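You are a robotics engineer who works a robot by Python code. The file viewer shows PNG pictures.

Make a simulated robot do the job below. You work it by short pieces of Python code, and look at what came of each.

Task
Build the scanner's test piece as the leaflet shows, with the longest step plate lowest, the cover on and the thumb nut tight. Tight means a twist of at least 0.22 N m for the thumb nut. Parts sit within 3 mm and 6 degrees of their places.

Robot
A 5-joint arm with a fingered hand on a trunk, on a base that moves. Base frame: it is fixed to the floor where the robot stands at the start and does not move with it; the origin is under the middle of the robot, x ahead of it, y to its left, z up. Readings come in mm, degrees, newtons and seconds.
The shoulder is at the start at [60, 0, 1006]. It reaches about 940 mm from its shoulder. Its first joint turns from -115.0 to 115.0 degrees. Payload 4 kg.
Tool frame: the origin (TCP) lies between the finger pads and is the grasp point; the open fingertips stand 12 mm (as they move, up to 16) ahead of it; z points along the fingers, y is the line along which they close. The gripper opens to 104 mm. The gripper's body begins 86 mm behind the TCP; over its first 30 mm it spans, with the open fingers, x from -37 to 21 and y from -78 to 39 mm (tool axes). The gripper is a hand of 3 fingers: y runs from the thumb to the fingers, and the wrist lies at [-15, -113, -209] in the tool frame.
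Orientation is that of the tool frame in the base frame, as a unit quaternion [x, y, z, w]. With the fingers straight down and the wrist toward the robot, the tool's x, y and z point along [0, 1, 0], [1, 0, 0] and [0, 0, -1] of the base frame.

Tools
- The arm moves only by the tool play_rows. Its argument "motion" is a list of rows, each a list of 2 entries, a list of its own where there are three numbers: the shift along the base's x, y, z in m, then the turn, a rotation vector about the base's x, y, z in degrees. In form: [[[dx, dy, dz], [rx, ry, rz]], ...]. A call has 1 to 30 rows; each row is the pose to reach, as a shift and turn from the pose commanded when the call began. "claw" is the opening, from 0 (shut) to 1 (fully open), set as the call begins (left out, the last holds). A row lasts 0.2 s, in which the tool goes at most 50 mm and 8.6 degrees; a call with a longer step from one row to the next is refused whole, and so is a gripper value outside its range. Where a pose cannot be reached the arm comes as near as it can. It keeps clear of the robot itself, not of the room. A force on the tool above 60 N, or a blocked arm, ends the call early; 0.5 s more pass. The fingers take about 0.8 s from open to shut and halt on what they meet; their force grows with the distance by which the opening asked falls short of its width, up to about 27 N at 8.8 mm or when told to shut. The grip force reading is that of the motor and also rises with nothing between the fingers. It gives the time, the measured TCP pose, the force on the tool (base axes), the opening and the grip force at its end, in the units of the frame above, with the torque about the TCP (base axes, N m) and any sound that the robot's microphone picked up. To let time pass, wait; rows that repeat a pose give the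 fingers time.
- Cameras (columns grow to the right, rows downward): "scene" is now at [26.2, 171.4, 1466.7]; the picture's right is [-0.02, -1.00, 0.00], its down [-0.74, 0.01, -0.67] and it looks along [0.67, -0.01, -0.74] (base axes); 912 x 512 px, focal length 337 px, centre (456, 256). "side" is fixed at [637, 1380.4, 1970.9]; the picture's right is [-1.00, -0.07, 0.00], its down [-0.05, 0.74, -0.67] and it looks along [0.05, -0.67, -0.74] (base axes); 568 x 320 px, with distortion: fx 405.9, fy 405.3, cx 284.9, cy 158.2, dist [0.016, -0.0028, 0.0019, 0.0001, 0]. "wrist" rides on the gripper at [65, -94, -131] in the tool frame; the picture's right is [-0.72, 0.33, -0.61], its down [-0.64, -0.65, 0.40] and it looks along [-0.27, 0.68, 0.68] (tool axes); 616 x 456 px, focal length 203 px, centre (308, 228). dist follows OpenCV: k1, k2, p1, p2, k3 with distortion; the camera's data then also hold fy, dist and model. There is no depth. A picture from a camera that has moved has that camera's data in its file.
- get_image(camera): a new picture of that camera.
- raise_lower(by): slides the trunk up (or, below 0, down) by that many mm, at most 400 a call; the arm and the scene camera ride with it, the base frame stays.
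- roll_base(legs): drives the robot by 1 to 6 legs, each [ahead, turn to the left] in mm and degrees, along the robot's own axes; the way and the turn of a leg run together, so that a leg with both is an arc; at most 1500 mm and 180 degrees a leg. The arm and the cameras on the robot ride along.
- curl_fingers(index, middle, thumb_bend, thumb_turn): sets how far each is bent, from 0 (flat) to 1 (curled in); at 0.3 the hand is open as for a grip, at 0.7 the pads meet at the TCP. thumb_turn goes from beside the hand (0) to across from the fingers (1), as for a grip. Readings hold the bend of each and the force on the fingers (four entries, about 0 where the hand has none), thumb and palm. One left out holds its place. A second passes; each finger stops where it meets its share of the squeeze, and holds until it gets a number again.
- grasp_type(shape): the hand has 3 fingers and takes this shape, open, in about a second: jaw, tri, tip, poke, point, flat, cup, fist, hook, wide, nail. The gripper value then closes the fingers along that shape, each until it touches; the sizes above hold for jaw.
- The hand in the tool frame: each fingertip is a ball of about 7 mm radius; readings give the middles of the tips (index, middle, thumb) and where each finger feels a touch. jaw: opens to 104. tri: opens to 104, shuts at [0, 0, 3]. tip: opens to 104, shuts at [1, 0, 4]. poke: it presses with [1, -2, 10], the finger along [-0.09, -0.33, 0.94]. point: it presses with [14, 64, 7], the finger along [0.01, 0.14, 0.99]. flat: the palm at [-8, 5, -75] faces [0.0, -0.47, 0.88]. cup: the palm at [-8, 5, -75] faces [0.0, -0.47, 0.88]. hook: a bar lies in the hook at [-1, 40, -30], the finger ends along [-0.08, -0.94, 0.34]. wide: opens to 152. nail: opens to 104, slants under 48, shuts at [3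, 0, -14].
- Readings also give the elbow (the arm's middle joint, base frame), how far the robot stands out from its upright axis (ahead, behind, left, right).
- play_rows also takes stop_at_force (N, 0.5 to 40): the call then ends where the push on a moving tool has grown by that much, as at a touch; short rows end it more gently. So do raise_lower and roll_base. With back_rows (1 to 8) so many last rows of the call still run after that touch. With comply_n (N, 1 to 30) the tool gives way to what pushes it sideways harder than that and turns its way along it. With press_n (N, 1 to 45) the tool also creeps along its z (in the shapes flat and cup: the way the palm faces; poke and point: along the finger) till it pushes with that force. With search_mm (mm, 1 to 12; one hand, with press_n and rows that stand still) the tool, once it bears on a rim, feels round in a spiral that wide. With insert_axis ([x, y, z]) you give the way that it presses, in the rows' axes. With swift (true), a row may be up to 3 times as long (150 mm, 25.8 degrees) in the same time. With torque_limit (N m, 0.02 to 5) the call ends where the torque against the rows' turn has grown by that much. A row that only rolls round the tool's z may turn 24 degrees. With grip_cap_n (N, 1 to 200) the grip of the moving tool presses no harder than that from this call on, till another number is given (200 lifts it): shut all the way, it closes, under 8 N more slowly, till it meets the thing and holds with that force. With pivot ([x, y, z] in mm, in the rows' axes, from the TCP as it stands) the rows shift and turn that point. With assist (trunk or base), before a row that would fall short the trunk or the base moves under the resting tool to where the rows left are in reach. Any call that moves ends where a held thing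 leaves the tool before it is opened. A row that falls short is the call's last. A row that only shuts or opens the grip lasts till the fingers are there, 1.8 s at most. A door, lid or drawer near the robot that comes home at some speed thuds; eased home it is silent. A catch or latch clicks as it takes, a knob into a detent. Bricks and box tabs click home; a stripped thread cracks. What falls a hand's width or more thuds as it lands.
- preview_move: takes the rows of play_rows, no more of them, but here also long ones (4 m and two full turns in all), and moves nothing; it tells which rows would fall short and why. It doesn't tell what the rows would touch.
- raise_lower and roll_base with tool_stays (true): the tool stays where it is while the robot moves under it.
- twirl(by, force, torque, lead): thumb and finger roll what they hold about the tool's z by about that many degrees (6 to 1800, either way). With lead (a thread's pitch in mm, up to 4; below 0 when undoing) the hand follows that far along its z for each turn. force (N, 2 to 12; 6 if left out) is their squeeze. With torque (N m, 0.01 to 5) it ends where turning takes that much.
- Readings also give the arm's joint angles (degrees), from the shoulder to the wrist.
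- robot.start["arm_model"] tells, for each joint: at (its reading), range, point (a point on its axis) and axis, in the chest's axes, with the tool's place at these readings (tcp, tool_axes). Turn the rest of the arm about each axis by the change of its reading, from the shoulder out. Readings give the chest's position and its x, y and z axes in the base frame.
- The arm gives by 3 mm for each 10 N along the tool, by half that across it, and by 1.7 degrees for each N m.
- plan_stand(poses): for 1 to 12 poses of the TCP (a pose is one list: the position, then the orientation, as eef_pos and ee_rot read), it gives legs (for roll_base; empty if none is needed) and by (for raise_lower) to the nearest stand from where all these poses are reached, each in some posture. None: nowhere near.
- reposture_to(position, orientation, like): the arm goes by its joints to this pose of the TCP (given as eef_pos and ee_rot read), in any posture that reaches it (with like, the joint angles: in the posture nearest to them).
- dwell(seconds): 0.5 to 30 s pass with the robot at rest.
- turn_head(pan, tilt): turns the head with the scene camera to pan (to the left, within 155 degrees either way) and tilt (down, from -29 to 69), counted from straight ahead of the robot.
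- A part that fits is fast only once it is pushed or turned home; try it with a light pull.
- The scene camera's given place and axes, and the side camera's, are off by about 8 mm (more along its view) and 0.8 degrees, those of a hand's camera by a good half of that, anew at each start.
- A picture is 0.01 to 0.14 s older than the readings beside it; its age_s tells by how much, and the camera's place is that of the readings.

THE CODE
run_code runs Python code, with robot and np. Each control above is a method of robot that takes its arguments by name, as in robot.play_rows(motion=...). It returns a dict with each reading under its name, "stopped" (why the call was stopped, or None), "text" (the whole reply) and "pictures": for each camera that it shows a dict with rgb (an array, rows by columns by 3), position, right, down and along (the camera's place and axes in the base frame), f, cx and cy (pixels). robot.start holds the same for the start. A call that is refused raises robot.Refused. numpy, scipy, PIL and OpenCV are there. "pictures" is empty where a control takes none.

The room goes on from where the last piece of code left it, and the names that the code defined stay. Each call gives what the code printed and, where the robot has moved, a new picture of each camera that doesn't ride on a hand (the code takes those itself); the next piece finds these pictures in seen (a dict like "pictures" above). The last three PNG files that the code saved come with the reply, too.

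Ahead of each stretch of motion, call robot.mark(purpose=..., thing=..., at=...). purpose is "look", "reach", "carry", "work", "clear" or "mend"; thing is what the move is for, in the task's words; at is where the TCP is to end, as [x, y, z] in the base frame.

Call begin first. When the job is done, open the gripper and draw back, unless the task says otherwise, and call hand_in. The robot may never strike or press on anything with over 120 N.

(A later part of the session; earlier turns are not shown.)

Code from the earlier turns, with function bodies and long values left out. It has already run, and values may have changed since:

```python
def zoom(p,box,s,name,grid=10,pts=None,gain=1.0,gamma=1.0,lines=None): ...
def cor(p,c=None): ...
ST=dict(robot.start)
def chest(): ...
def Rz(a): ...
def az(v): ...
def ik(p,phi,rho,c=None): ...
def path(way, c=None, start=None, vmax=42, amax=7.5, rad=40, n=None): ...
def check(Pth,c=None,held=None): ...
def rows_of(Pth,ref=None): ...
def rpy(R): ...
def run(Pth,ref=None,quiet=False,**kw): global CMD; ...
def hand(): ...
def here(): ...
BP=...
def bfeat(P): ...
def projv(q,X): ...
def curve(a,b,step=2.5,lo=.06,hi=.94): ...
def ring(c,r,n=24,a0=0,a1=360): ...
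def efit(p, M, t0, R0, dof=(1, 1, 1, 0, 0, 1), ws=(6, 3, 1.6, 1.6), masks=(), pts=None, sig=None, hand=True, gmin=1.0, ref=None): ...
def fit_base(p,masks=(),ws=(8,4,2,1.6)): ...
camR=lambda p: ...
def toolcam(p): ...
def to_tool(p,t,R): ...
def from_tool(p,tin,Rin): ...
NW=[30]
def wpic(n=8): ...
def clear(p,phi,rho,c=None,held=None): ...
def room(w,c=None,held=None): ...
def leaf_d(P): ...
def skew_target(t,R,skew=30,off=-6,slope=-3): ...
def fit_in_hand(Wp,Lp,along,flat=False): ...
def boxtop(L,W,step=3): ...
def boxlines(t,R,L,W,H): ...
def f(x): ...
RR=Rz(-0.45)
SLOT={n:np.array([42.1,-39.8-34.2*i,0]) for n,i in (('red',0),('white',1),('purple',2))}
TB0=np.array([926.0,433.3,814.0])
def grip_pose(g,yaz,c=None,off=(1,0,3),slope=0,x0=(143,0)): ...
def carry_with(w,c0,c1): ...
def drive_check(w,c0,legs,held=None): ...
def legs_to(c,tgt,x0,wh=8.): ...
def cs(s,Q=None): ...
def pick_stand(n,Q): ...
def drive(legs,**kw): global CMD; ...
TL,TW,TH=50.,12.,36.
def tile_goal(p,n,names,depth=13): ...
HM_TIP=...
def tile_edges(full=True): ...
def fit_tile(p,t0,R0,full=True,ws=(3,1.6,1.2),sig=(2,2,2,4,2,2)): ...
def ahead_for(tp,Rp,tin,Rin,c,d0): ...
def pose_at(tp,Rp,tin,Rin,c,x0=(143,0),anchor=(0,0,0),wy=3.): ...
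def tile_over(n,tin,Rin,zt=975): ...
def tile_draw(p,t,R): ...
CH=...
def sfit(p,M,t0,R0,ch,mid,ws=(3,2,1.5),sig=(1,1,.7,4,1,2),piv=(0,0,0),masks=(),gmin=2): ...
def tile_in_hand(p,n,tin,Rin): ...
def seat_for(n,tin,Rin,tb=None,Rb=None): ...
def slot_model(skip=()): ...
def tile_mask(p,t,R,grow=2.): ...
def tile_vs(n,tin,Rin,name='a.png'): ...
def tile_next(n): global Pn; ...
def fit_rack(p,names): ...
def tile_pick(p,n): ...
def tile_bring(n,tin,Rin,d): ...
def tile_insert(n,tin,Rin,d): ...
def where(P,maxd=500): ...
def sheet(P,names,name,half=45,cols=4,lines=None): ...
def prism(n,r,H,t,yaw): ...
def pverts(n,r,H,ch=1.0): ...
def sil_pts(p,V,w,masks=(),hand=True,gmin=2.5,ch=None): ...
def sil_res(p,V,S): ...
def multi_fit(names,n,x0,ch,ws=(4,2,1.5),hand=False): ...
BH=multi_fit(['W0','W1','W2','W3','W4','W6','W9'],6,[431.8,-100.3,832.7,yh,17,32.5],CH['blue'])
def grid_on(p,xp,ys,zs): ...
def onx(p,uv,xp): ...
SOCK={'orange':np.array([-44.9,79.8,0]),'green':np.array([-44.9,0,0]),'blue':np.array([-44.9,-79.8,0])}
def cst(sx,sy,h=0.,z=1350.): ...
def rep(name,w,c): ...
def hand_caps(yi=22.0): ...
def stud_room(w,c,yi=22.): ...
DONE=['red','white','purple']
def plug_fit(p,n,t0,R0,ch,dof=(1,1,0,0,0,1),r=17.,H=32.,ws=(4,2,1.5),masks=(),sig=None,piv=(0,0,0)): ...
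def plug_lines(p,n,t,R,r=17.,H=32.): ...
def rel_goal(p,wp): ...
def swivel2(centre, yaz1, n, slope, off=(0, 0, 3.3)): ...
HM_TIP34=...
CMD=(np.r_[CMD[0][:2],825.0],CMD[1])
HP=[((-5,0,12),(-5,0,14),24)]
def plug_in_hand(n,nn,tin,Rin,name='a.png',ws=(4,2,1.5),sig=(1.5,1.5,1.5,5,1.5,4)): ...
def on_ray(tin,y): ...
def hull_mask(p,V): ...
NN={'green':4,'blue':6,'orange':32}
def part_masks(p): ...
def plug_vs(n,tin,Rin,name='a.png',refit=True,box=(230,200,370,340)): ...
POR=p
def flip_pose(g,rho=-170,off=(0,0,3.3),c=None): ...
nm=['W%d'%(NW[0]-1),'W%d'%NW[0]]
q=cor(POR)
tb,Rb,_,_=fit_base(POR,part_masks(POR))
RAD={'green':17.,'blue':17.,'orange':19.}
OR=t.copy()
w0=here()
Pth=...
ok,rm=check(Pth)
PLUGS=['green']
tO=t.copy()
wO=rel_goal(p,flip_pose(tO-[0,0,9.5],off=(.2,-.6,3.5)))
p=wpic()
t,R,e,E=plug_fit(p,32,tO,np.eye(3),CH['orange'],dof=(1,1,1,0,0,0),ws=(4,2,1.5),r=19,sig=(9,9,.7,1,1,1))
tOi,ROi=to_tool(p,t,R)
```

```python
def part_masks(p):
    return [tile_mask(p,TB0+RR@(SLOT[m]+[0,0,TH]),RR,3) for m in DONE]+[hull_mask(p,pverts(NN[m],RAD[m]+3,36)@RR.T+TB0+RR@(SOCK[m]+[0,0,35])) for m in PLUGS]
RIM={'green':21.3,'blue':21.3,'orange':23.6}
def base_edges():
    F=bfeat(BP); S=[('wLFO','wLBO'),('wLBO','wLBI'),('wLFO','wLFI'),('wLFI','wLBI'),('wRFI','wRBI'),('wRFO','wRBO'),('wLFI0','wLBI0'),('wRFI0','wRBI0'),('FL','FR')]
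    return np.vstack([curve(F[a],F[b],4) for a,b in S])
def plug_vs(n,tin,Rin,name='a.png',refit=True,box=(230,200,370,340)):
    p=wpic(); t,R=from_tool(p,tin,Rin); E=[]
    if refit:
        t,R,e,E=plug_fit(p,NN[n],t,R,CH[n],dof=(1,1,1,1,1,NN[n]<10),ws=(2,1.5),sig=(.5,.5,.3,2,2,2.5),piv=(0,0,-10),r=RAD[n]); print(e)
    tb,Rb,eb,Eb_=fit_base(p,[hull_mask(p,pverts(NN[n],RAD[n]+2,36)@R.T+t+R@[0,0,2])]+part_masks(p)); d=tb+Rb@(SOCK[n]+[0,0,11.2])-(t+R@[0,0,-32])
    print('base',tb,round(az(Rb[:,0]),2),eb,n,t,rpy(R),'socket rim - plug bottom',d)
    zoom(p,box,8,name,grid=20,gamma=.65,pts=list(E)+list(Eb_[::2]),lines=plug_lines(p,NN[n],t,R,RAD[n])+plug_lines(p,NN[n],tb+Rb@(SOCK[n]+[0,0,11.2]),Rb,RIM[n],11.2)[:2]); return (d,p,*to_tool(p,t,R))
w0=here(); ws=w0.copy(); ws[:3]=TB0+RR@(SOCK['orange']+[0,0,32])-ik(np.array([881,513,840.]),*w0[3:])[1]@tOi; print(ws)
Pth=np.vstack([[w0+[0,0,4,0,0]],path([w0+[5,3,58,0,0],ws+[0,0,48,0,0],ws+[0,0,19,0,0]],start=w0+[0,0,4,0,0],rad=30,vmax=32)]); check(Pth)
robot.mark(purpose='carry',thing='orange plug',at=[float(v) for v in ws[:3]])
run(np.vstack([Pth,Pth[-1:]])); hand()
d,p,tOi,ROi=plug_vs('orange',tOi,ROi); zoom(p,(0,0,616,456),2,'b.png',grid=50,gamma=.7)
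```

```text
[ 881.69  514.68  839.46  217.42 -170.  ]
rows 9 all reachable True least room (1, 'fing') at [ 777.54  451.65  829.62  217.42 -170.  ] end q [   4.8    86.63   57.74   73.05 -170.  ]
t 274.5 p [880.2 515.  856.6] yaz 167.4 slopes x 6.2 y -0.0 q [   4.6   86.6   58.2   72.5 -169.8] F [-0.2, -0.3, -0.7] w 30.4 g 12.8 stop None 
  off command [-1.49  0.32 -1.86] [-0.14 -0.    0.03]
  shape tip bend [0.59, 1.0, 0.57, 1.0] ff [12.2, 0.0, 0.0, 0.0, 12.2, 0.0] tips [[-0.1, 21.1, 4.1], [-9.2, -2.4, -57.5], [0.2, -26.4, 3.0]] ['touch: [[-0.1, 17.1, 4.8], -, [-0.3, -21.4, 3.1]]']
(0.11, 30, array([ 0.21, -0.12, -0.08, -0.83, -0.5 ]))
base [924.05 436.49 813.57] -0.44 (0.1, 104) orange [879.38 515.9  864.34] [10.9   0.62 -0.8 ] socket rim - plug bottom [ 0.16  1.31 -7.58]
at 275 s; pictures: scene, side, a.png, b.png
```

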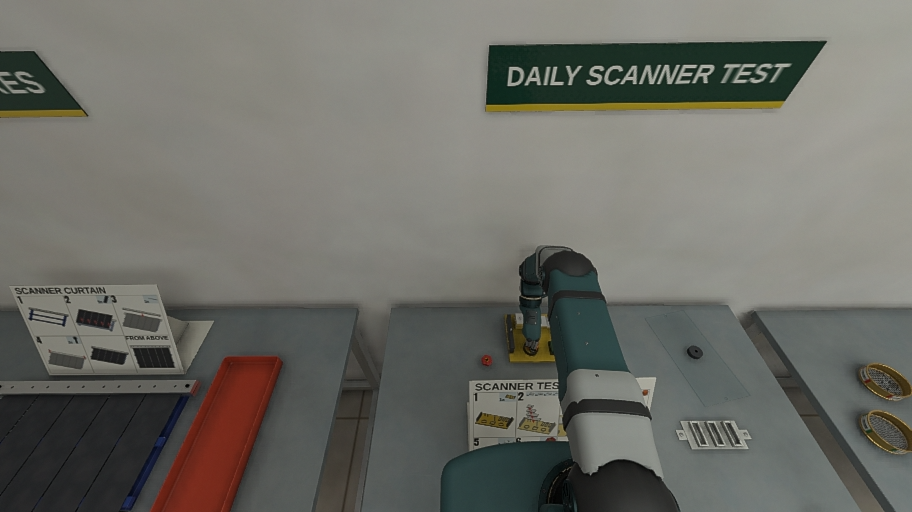

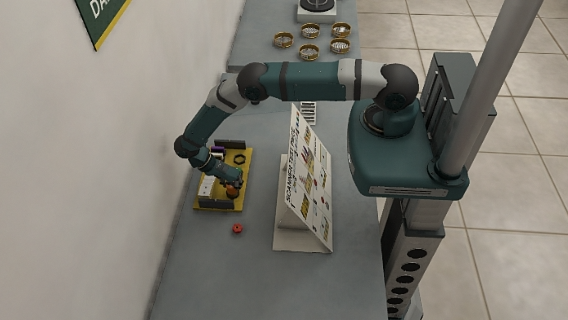

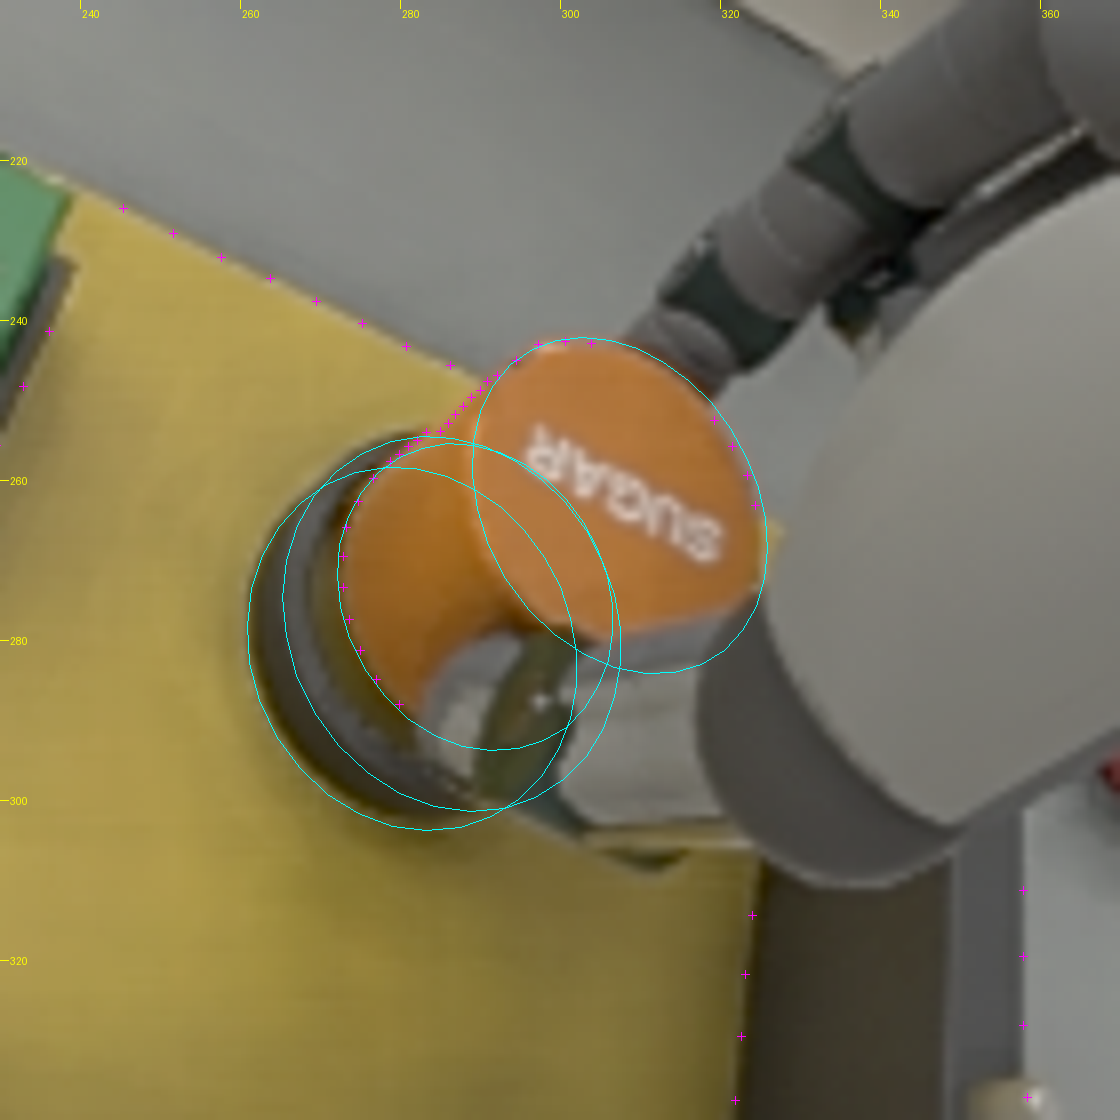

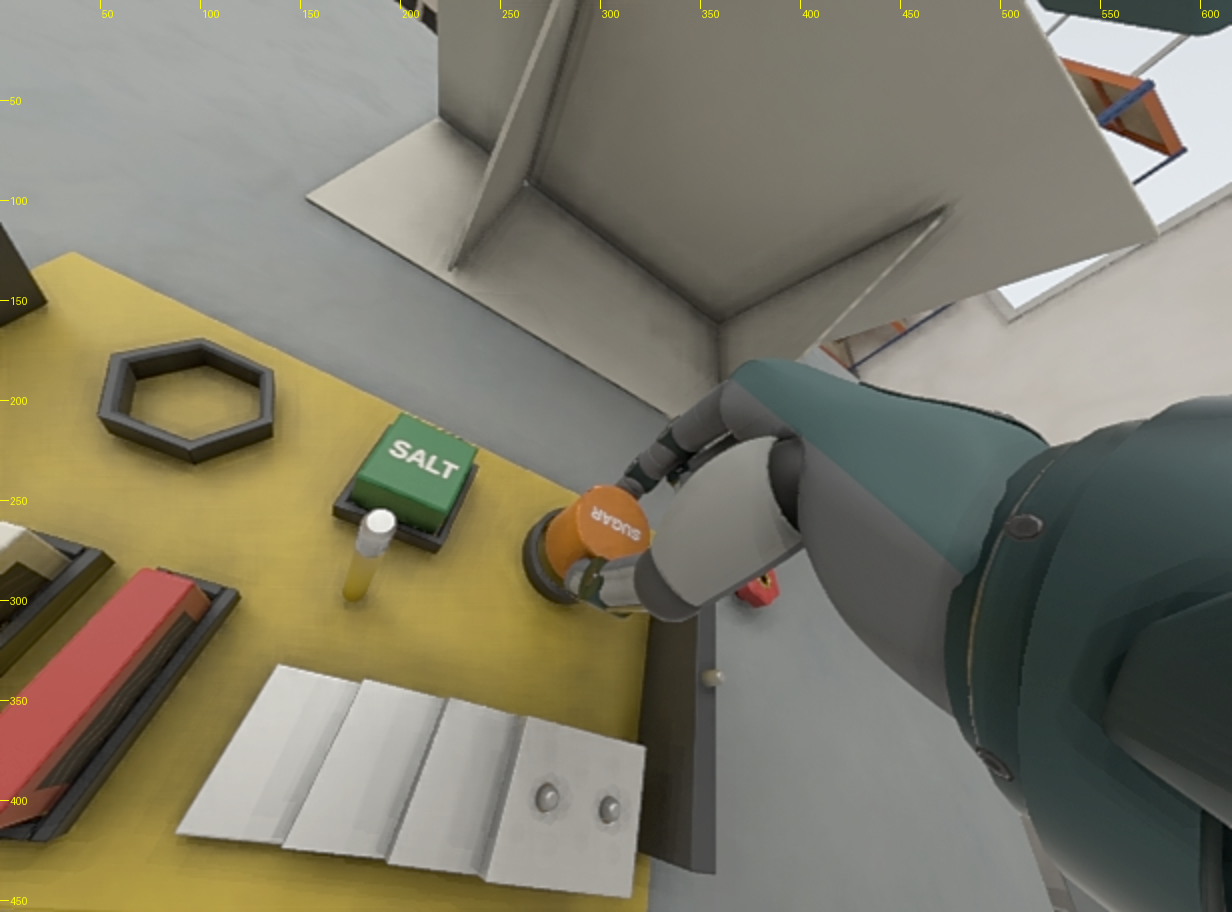

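```python
PB=p
w0=here(); robot.mark(purpose='work',thing='orange plug',at=[float(w0[0]),float(w0[1]+1),float(w0[2]-19)])
r=run([w0+[-.2,1.1,-z,0,0] for z in (2,5,8,10.5,13.5,16.5,18.7,20)],stop_at_force=7); hand()
d,p,tOi,ROi=plug_vs('orange',tOi,ROi,refit=False)
```

```text
t 276.3 p [880.9 516.  837.9] yaz 167.5 slopes x 6.2 y -0.2 q [   4.5   90.    54.4   72.8 -169.7] F [-0.3, -0.1, 2.4] w 30.4 g 12.6 stop None 
  off command [-0.59  0.22 -0.56] [-0.15 -0.16  0.  ]
  shape tip bend [0.59, 1.0, 0.57, 1.0] ff [12.5, 0.0, 0.1, 0.1, 12.4, 0.0] tips [[-0.1, 21.1, 4.1], [-9.2, -2.4, -57.5], [0.2, -26.4, 3.0]] ['touch: [[0.5, 16.6, 3.6], -, [0.4, -20.8, 3.7]]']
base [924.9  436.22 812.66] -0.5 (0.1, 100) orange [880.73 516.22 844.8 ] [10.94  0.67 -1.  ] socket rim - plug bottom [-0.3   0.87 11.06]
at 276 s; pictures: scene, side, a.png
```

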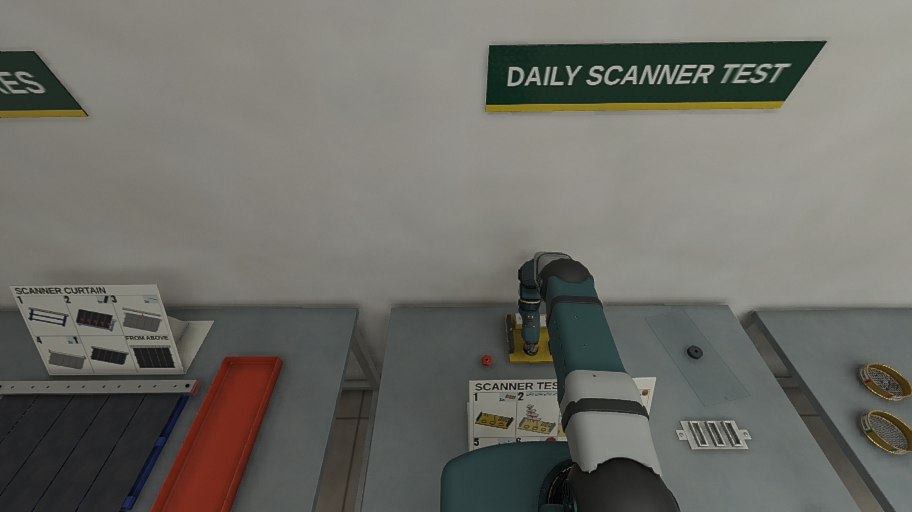

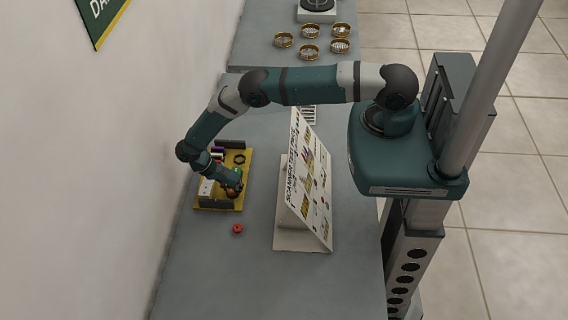

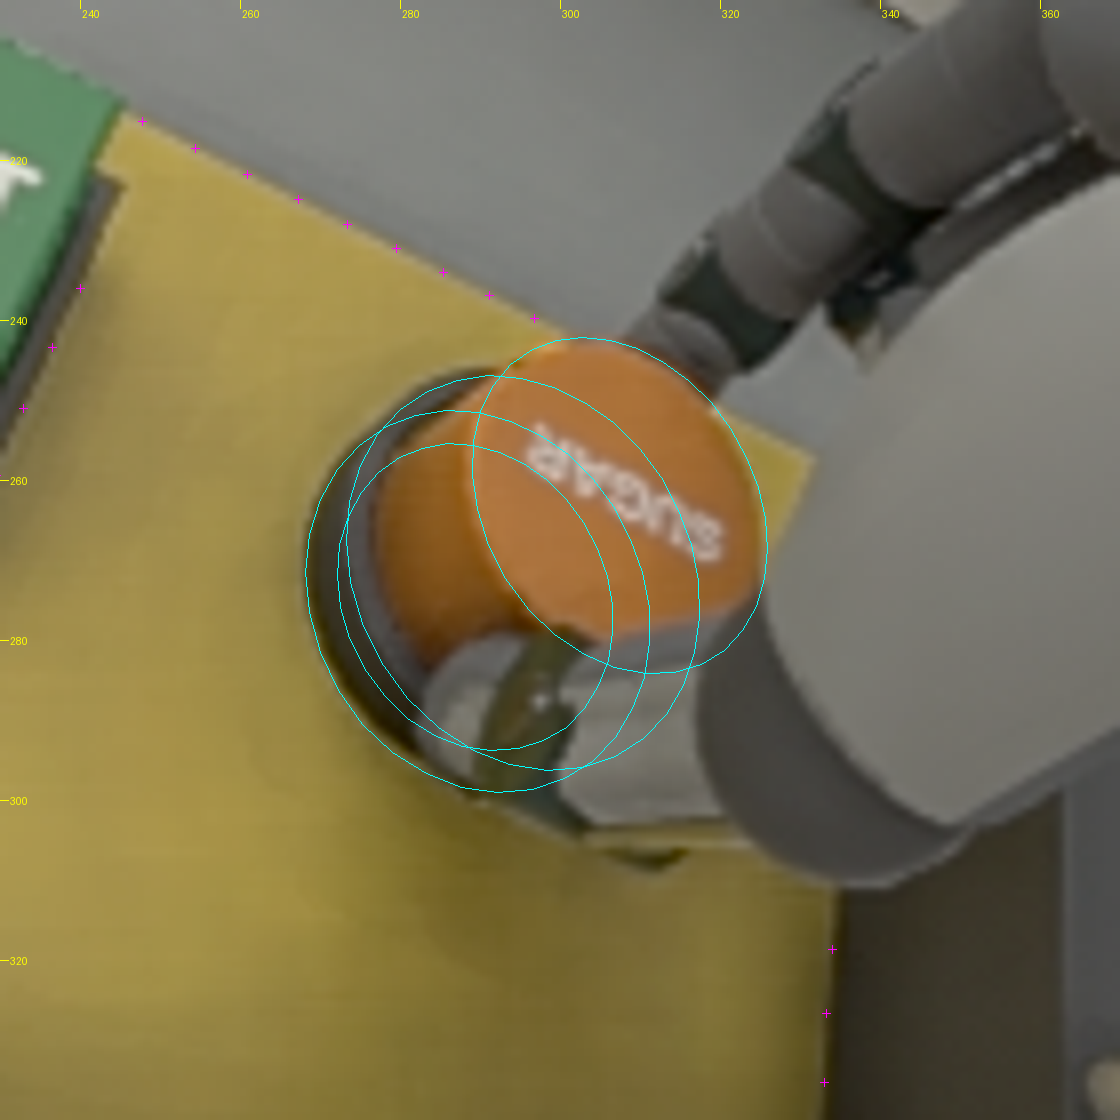

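```python
w0=here(); wB=grip_pose(BH[:3]-[0,0,9.5],BH[3]-60,off=(.2,-.6,3.5)); print(wB)
way=[w0+[-5,0,72,0,0],np.r_[850,400,935,200,-132],np.r_[820,220,935,172,-75],np.r_[640,0,925,150,-15],wB+[12,3,75,0,0],wB+[0,0,28,0,0]]
Pth=path(way,start=w0+[0,0,1.5,0,0],rad=[35,90,120,120,35],vmax=46,amax=7.9); ok,rm=check(Pth); print(min(stud_room(w,chest(),32).min() for w in Pth)); assert ok and rm>20
for part in np.array_split(Pth,2): print(robot.preview_move(motion=rows_of(part,CMD))['text'][:60])
robot.mark(purpose='clear',thing='orange plug',at=[float(w0[0]-5),float(w0[1]),float(w0[2]+70)])
run([w0+[0,0,dz,0,0] for dz in (0,.5,1.5)],claw=52/104)
run(Pth[:2]); PLUGS=['green','orange']
robot.mark(purpose='reach',thing='blue plug',at=[float(v) for v in wB[:3]])
run(np.vstack([Pth[2:],Pth[-1:]])); hand(); HMASK=HM_TIP
p=wpic(); t,R,e,E=plug_fit(p,6,np.r_[BH[:2],832],Rz(BH[3]-60),CH['blue'],ws=(6,3,2,1.5)); print(t,rpy(R),e)
zoom(p,(200,190,380,340),6,'a.png',grid=20,gamma=.7,lines=plug_lines(p,6,t,R),pts=E)
```

```text
[ 430.22 -101.11  826.24  142.24   13.34]
rows 39 all reachable True least room (29, 'wristball_wall') at [ 880.06  515.78  860.19  217.42 -170.  ] end q [91.61 84.29 65.1  -7.15 13.34]
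83.5
every row is in reach
fingertips at the last pose, as now be
would fall short: row 1, 6, 7, 8, 9, 10, 11, 12, 13, 14, 15,
t 277.9 p [880.8 516.1 838.1] yaz 167.5 slopes x 6.2 y -0.2 q [   4.5   89.9   54.5   72.8 -169.7] F [0.4, 0.3, -0.3] w 52.7 g 0.0 stop None 
  off command [-0.69  0.32 -1.86] [-0.15 -0.16 -0.01]
t 278.8 p [876.  513.5 898.1] yaz 166.5 slopes x 6.6 y -0.6 q [   4.9   79.    66.9   71.  -168.9] F [-0.9, -0.4, 0.6] w 52.7 g 0.0 stop None 
  off command [-0.73  0.72  0.06] [-0.06 -0.07  0.15]
t 287.2 p [429.9 -99.7 854.3] yaz -102.1 slopes x 8.1 y 0.1 q [91.6 84.2 65.7 -7.7 13.3] F [-0.5, 0.5, -1.0] w 52.7 g 0.1 stop None 
  off command [-0.32  1.41  0.06] [-0.06  0.05 -0.01]
  shape tip bend [0.49, 0.93, 0.5, 1.0] ff [0.0, 0.0, 0.1, 0.0, 0.1, 0.0] tips [[-0.5, 32.8, 4.3], [-8.7, -3.4, -48.8], [-0.2, -33.4, 3.0]] []
[ 431.1  -101.21  832.  ] [-102.05    0.      0.  ] (0.08, 68, array([0.51, 0.19, 0.03]))
at 287 s; pictures: scene, side, a.png
```

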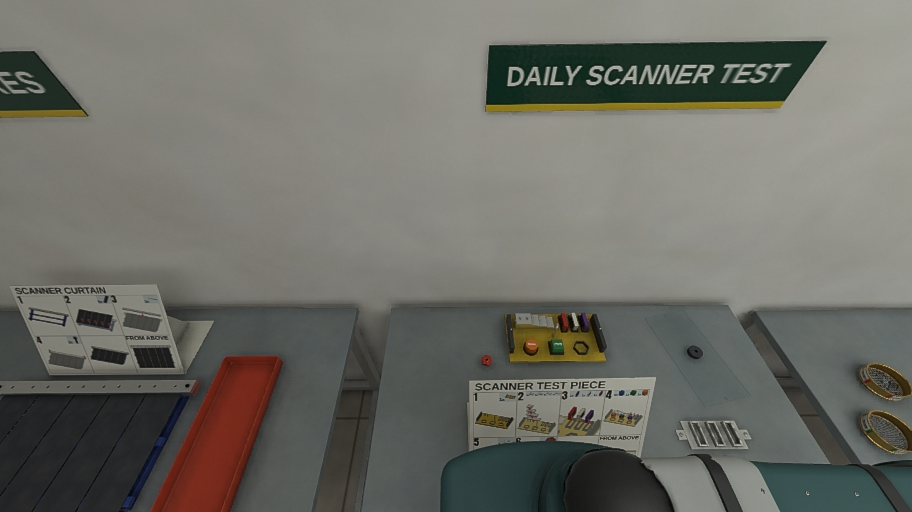

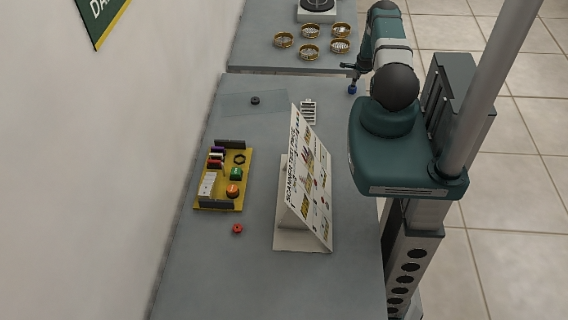

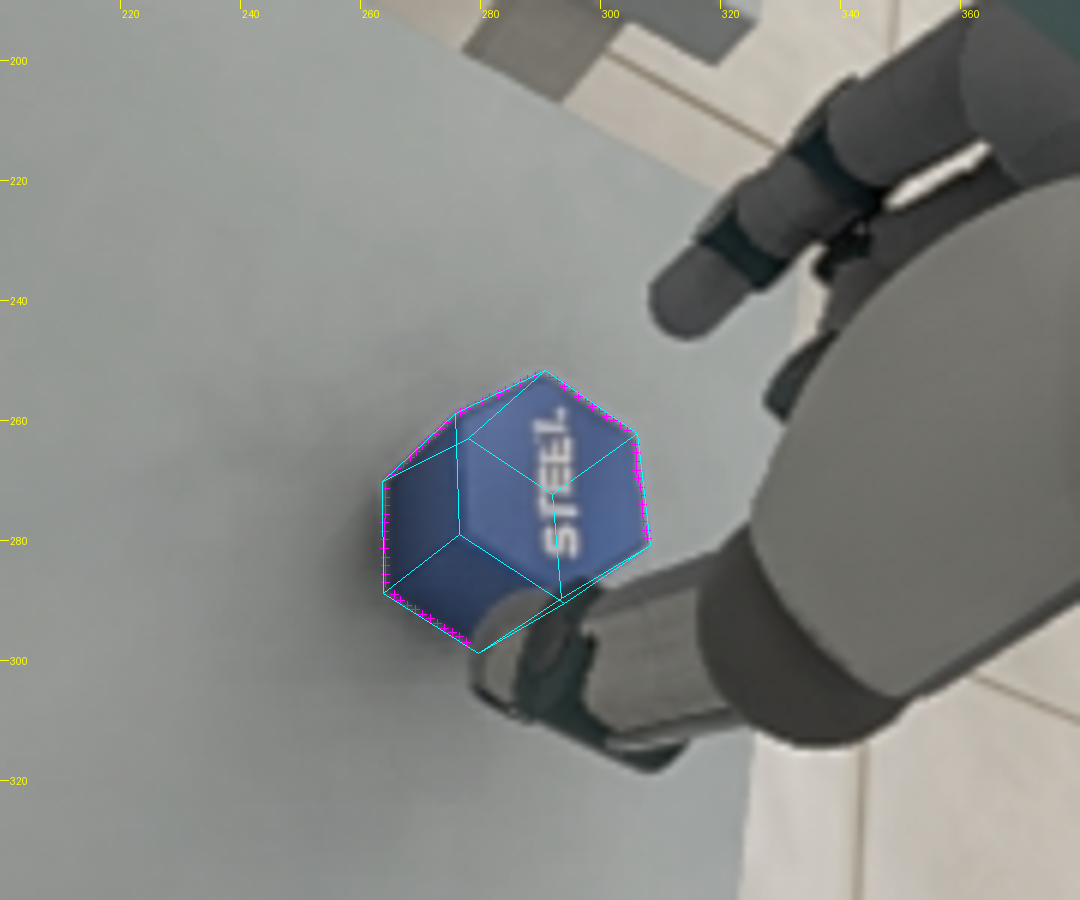

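```python
tBl,RBl=t,R
wB=rel_goal(p,grip_pose(tBl-[0,0,9],az(RBl[:,0]),off=(.2,-.6,3.5))); print(wB)
run(path([wB+[0,0,15,0,0],wB],start=here(),vmax=16,rad=8))
run([wB]*2,claw=0,grip_cap_n=8); hand(); HMASK=HM_TIP34; assert 25<ST['width']<34
p=wpic(); t,R,e,E=plug_fit(p,6,tBl,RBl,CH['blue'],dof=(1,1,1,0,0,1),sig=(9,9,.7,1,1,5)); print(t,rpy(R),e,'in tool',to_tool(p,t,R)[0])
ws=grip_pose(TB0+RR@SOCK['blue']+[0,0,23],-.45); w1=np.r_[wB[:3],ws[3:]]; y1=az(ik(w1[:3],*w1[3:])[1][:,1]); print(ws,y1)
Sw=swivel2(t+here()[:3]-toolcam(p)[0],y1+3.5,11,0); print(Sw[-1]); check(Sw)
robot.mark(purpose='work',thing='blue plug',at=[float(v) for v in Sw[-1][:3]])
r=run(np.vstack([Sw,Sw[-1:]]),press_n=3,insert_axis=[0,0,-1]); hand()
p=wpic(); t,R,e,E=plug_fit(p,6,t,Rz(y1),CH['blue'],dof=(1,1,1,1,1,1),ws=(6,4,2,1.5),sig=(5,5,1,10,2,6),piv=(0,0,-9)); print(t,rpy(R),e,'in tool',to_tool(p,t,R)[0])
zoom(p,(240,210,360,330),8,'a.png',grid=20,gamma=.7,lines=plug_lines(p,6,t,R),pts=E)
```

```text
[ 431.4  -103.96  826.28  142.25   13.31]
t 288.6 p [ 432.2 -102.2  826.3] yaz -102.0 slopes x 8.1 y -0.0 q [91.5 89.6 59.2 -6.5 13.4] F [0.0, -0.3, -0.4] w 52.7 g 0.1 stop None 
  off command [0.8  1.76 0.02] [ 0.04  0.03 -0.02]
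t 291.1 p [ 432.1 -102.2  825.8] yaz -102.1 slopes x 8.1 y 0.1 q [91.6 89.7 59.1 -6.5 13.4] F [0.5, 0.9, -0.1] w 30.3 g 8.0 stop None 
  off command [ 0.7   1.76 -0.48] [-0.06  0.04 -0.14]
  shape tip bend [0.61, 1.0, 0.57, 1.0] ff [7.0, 0.1, 0.0, 0.0, 7.3, 0.0] tips [[0.4, 19.2, 4.5], [-7.5, -3.3, -58.2], [0.6, -24.6, 3.2]] ['touch: [[1.5, 13.7, 4.1], -, [0.6, -20.3, 2.4]]']
[ 430.42 -101.28  831.57] [-100.77    0.      0.  ] (0.09, 62, array([ 0.22, -0.65, -0.43,  1.28])) in tool [ 1.41 -1.5  -5.87]
[880.48 353.95 840.16 138.57 -31.37] -64.40070304825959
[ 434.04 -103.34  826.04  137.22  -35.47]
rows 11 all reachable True least room (59, 'palm_tab') at [ 434.04 -103.34  826.04  137.22  -35.47] end q [ 88.66  89.07  62.08 -13.94 -35.47]
t 293.8 p [ 432.4 -103.7  823.5] yaz -61.0 slopes x -23.4 y 0.0 q [ 88.7  89.7  61.5 -14.1 -35.5] F [0.3, 1.4, 3.1] w 30.8 g 8.2 stop None 
  off command [-1.64 -0.36 -2.54] [-0.11  0.12 -0.11]
  shape tip bend [0.61, 1.0, 0.57, 1.0] ff [7.6, 0.0, 0.1, 0.0, 7.8, 0.0] tips [[0.9, 19.4, 2.9], [-7.3, -3.1, -58.9], [0.8, -25.9, 3.1]] ['touch: [[1.0, 13.9, 3.1], -, [1.2, -19.0, 3.7]]']
[ 430.31 -101.8   831.26] [-62.77  -0.57  -1.3 ] (0.09, 60, array([ 0.34, -0.53, -0.31, -1.31,  0.55,  1.64])) in tool [-3.74 -1.06 -7.13]
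at 294 s; pictures: scene, side, a.png
```

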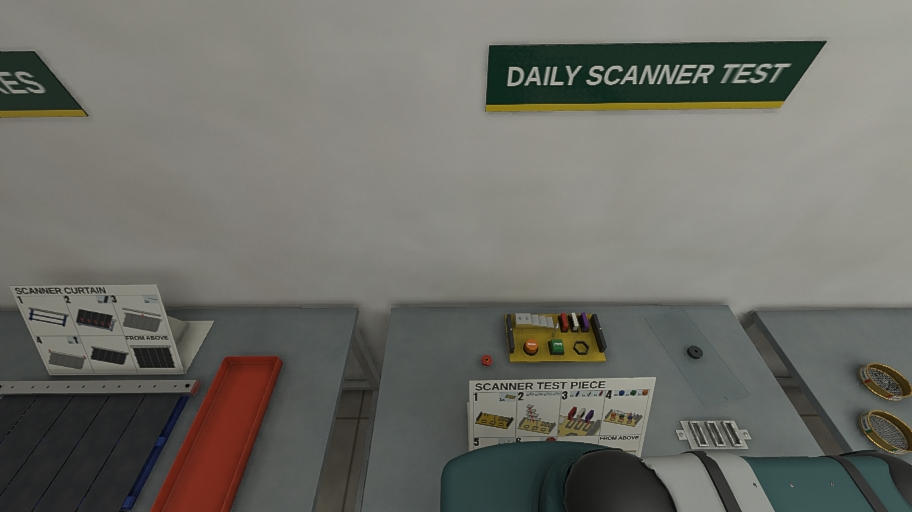

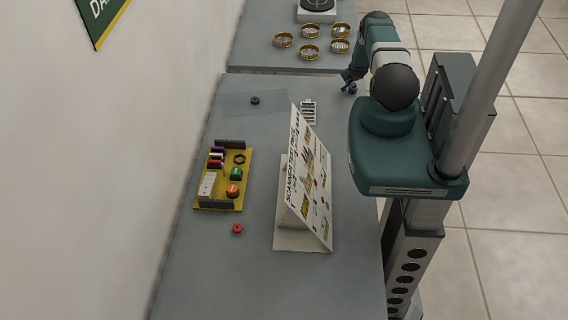

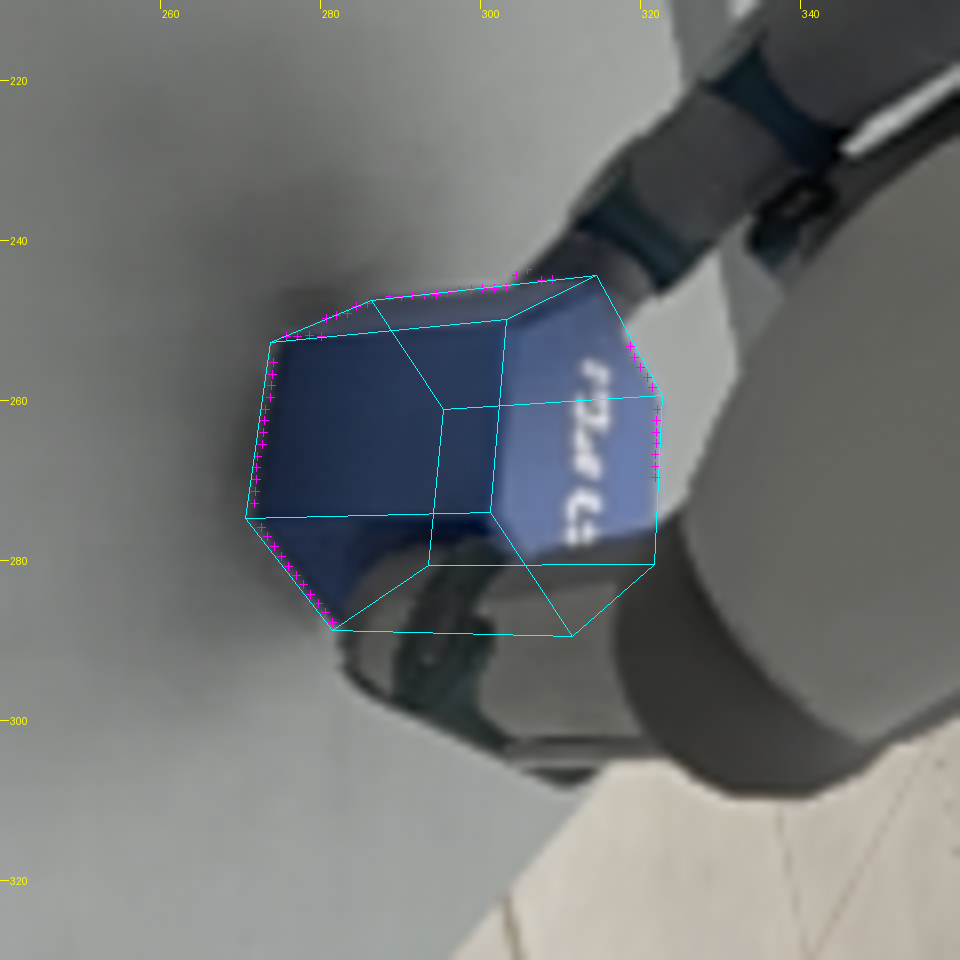

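```python
CMD=(np.r_[CMD[0][:2],824.0],CMD[1]); tBi,RBi=to_tool(p,t,R)
ws,e=pose_at(TB0+RR@(SOCK['blue']+[0,0,32]),RR,tBi,RBi@Rz(1.5),chest(),(138,-31),anchor=(0,0,-30),wy=2); print(ws,e)
w0=here(); mid=lambda k:w0[3:]+(ws[3:]-w0[3:])*k
way=[w0+[8,2,70,0,0],np.r_[720,30,915,mid(.5)],np.r_[870,230,920,mid(.9)],ws+[0,0,78,0,0],ws+[0,0,20,0,0]]
Pth=np.vstack([[w0,w0+[0,0,4,0,0]],path(way,start=w0+[0,0,4,0,0],rad=[45,140,90,35],vmax=44)]); ok,rm=check(Pth[3:],held=HP); assert ok and rm>20
print(Pth[-9:].round())
robot.mark(purpose='carry',thing='blue plug',at=[float(v) for v in ws[:3]])
run(np.vstack([Pth,Pth[-1:]]),grip_cap_n=14); hand()
tBi,RBi=plug_in_hand('blue',6,tBi,RBi,'b.png',sig=(.7,.5,.5,6,1.5,4))
d,p,tBi,RBi=plug_vs('blue',tBi,RBi,refit=False)
```

```text
[881.47 354.28 838.02 137.14 -31.91] [ 0.95 -0.44  0.21]
rows 19 all reachable True least room (39, 'wristball') at [812.92 153.89 918.1  137.16 -32.81] end q [ 25.09  73.25 106.56 -42.67 -31.91]
[[788. 121. 917. 137. -33.]
 [813. 154. 918. 137. -33.]
 [837. 188. 919. 137. -33.]
 [857. 225. 919. 137. -32.]
 [871. 264. 919. 137. -32.]
 [877. 305. 918. 137. -32.]
 [881. 345. 909. 137. -32.]
 [881. 354. 877. 137. -32.]
 [881. 354. 858. 137. -32.]]
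t 298.5 p [880.  353.8 856.4] yaz 0.2 slopes x -21.2 y 1.0 q [ 25.1  73.6 106.4 -42.8 -32.1] F [-0.3, -0.3, -2.6] w 29.1 g 14.4 stop None 
  off command [-1.47 -0.48 -1.62] [-0.11  0.19  0.15]
  shape tip bend [0.61, 1.0, 0.57, 1.0] ff [12.8, 0.0, 0.0, 0.0, 12.8, 0.0] tips [[-0.2, 18.4, 5.2], [-7.3, -3.1, -58.9], [1.0, -23.9, 2.7]] ['touch: [[1.6, 14.0, 4.0], -, [-0.1, -18.5, 2.6]]']
blue [877.62 354.91 864.69] [-2.02  0.23 -2.15] (0.16, 62, array([-0.25,  0.46,  0.15, -3.06,  0.06, -0.41])) in tool [-2.87 -1.26 -7.63]
base [924.73 434.81 814.93] -0.45 (0.14, 77) blue [877.62 354.91 864.69] [-2.02  0.23 -2.15] socket rim - plug bottom [ 1.49  1.67 -6.58]
at 299 s; pictures: scene, side, b.png, a.png
```

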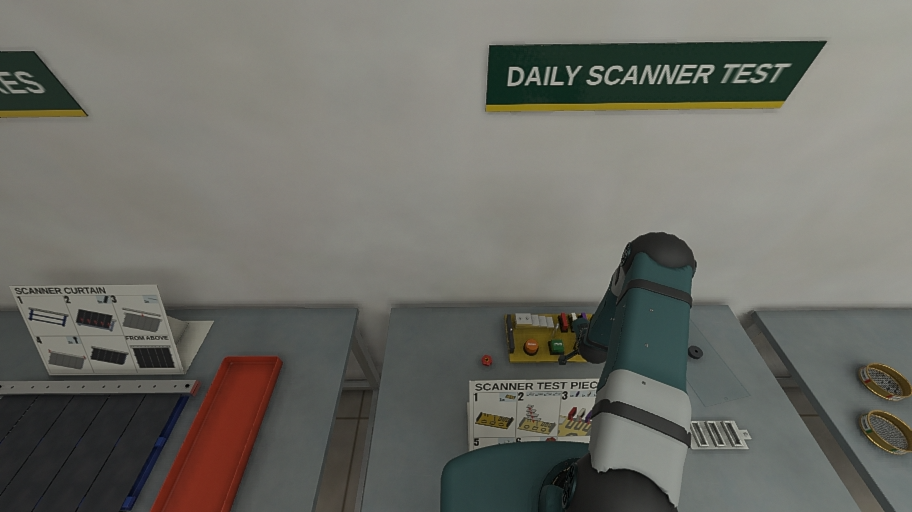

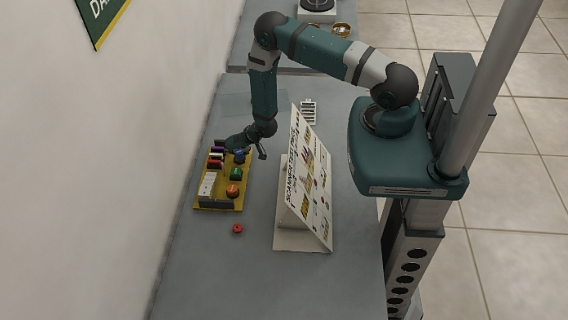

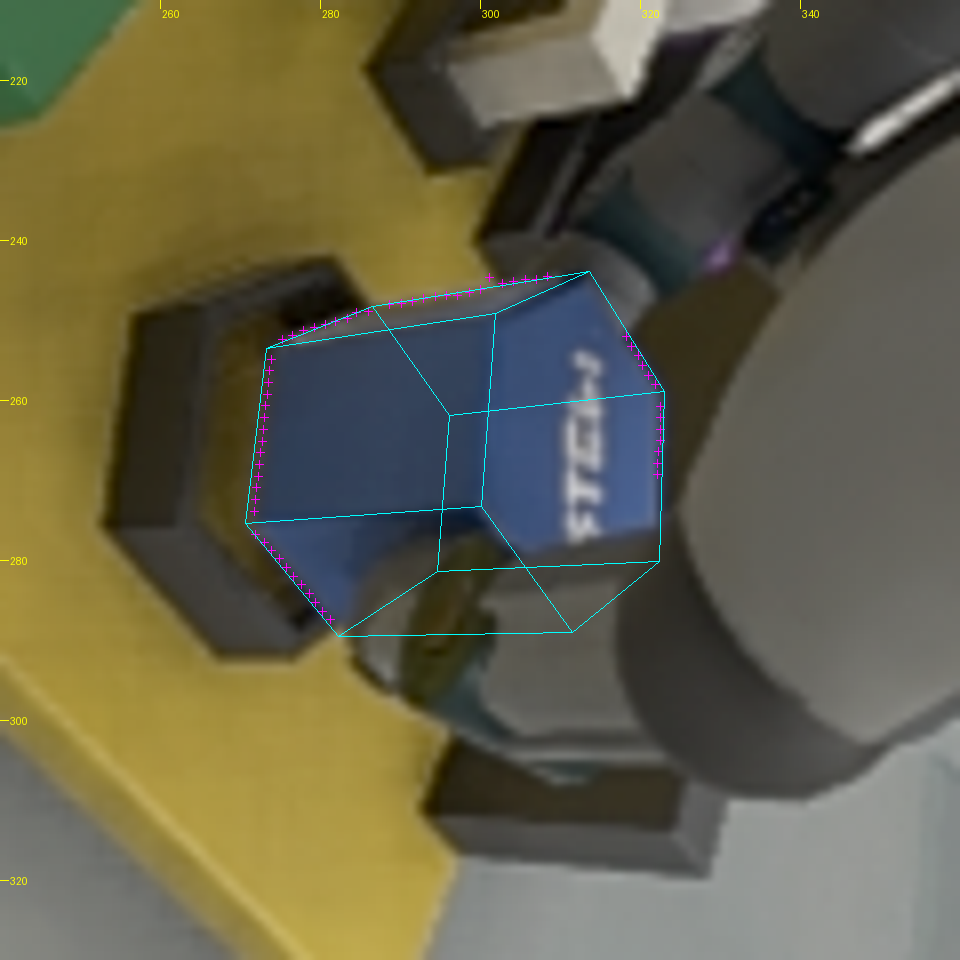

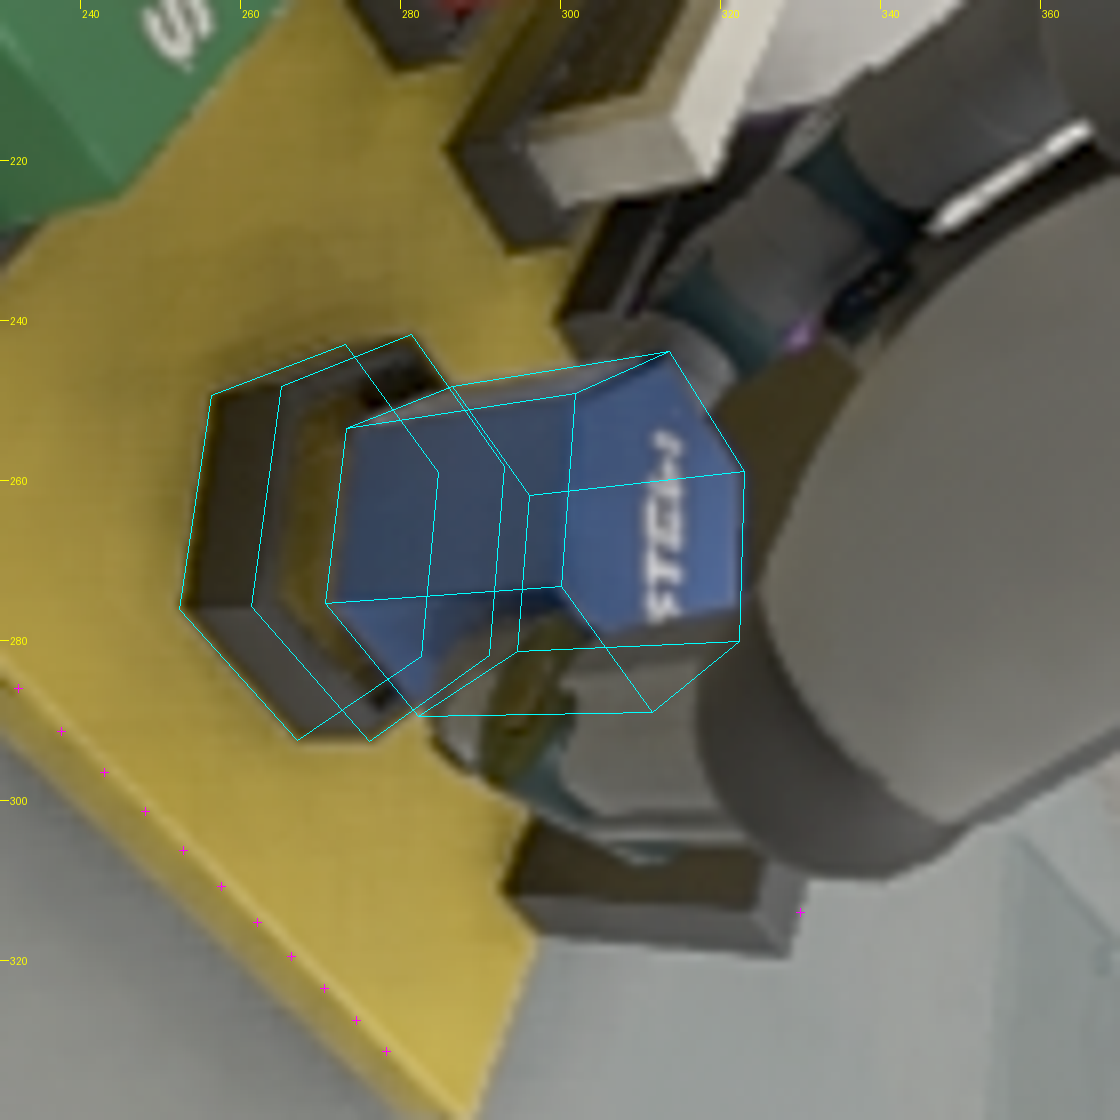

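```python
w0=here(); robot.mark(purpose='work',thing='blue plug',at=[float(w0[0]+1.5),float(w0[1]+1.5),float(w0[2]-18)])
run([w0+[d[0]*k,d[1]*k*.85,z,0,0] for k,z in ((.8,-1.5),(1,-3.2))]); d,p,tBi,RBi=plug_vs('blue',tBi,RBi,'b.png'); w0=here()
if np.hypot(*d[:2])<1.8:
    D=-d[2]+11.2+1.3; r=run([w0+[d[0]*.8,d[1]*.8,-z,0,0] for z in list(np.arange(2,D-2,2.8))+[D-1.2,D]],stop_at_force=7); hand(); d,p,tBi,RBi=plug_vs('blue',tBi,RBi,refit=False)
```

```text
t 299.1 p [881.1 355.4 854.3] yaz 0.3 slopes x -20.9 y 1.1 q [ 24.9  74.  106.  -42.8 -31.9] F [1.2, -0.2, -3.3] w 29.1 g 13.7 stop None 
  off command [-1.85 -0.3  -0.52] [0.22 0.05 0.01]
(0.14, 62, array([-0.12,  0.18,  0.08, -0.42, -0.15, -0.66]))
base [924.65 434.23 815.74] -0.39 (0.15, 78) blue [878.84 356.24 863.28] [-2.5   0.49 -2.44] socket rim - plug bottom [ 0.15 -0.12 -4.37]
t 300.9 p [881.5 355.4 836.6] yaz 0.1 slopes x -21.1 y 1.2 q [ 24.9  76.8 103.6 -43.3 -31.9] F [1.3, 0.5, 2.6] w 29.1 g 14.4 stop None 
  off command [-1.58 -0.2  -1.35] [-0.03 -0.08 -0.2 ]
  shape tip bend [0.6, 1.0, 0.57, 1.0] ff [14.1, 0.0, 0.1, 0.1, 12.9, 0.0] tips [[-0.2, 18.4, 5.2], [-7.3, -3.1, -58.9], [-0.7, -23.3, 2.4]] ['touch: [[0.0, 14.3, 4.4], -, [0.0, -18.5, 3.0]]']
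base [924.85 434.77 815.32] -0.34 (0.14, 77) blue [879.51 356.37 846.58] [-2.54  0.59 -2.57] socket rim - plug bottom [-0.3   0.32 11.91]
at 301 s; pictures: scene, side, b.png, a.png
```

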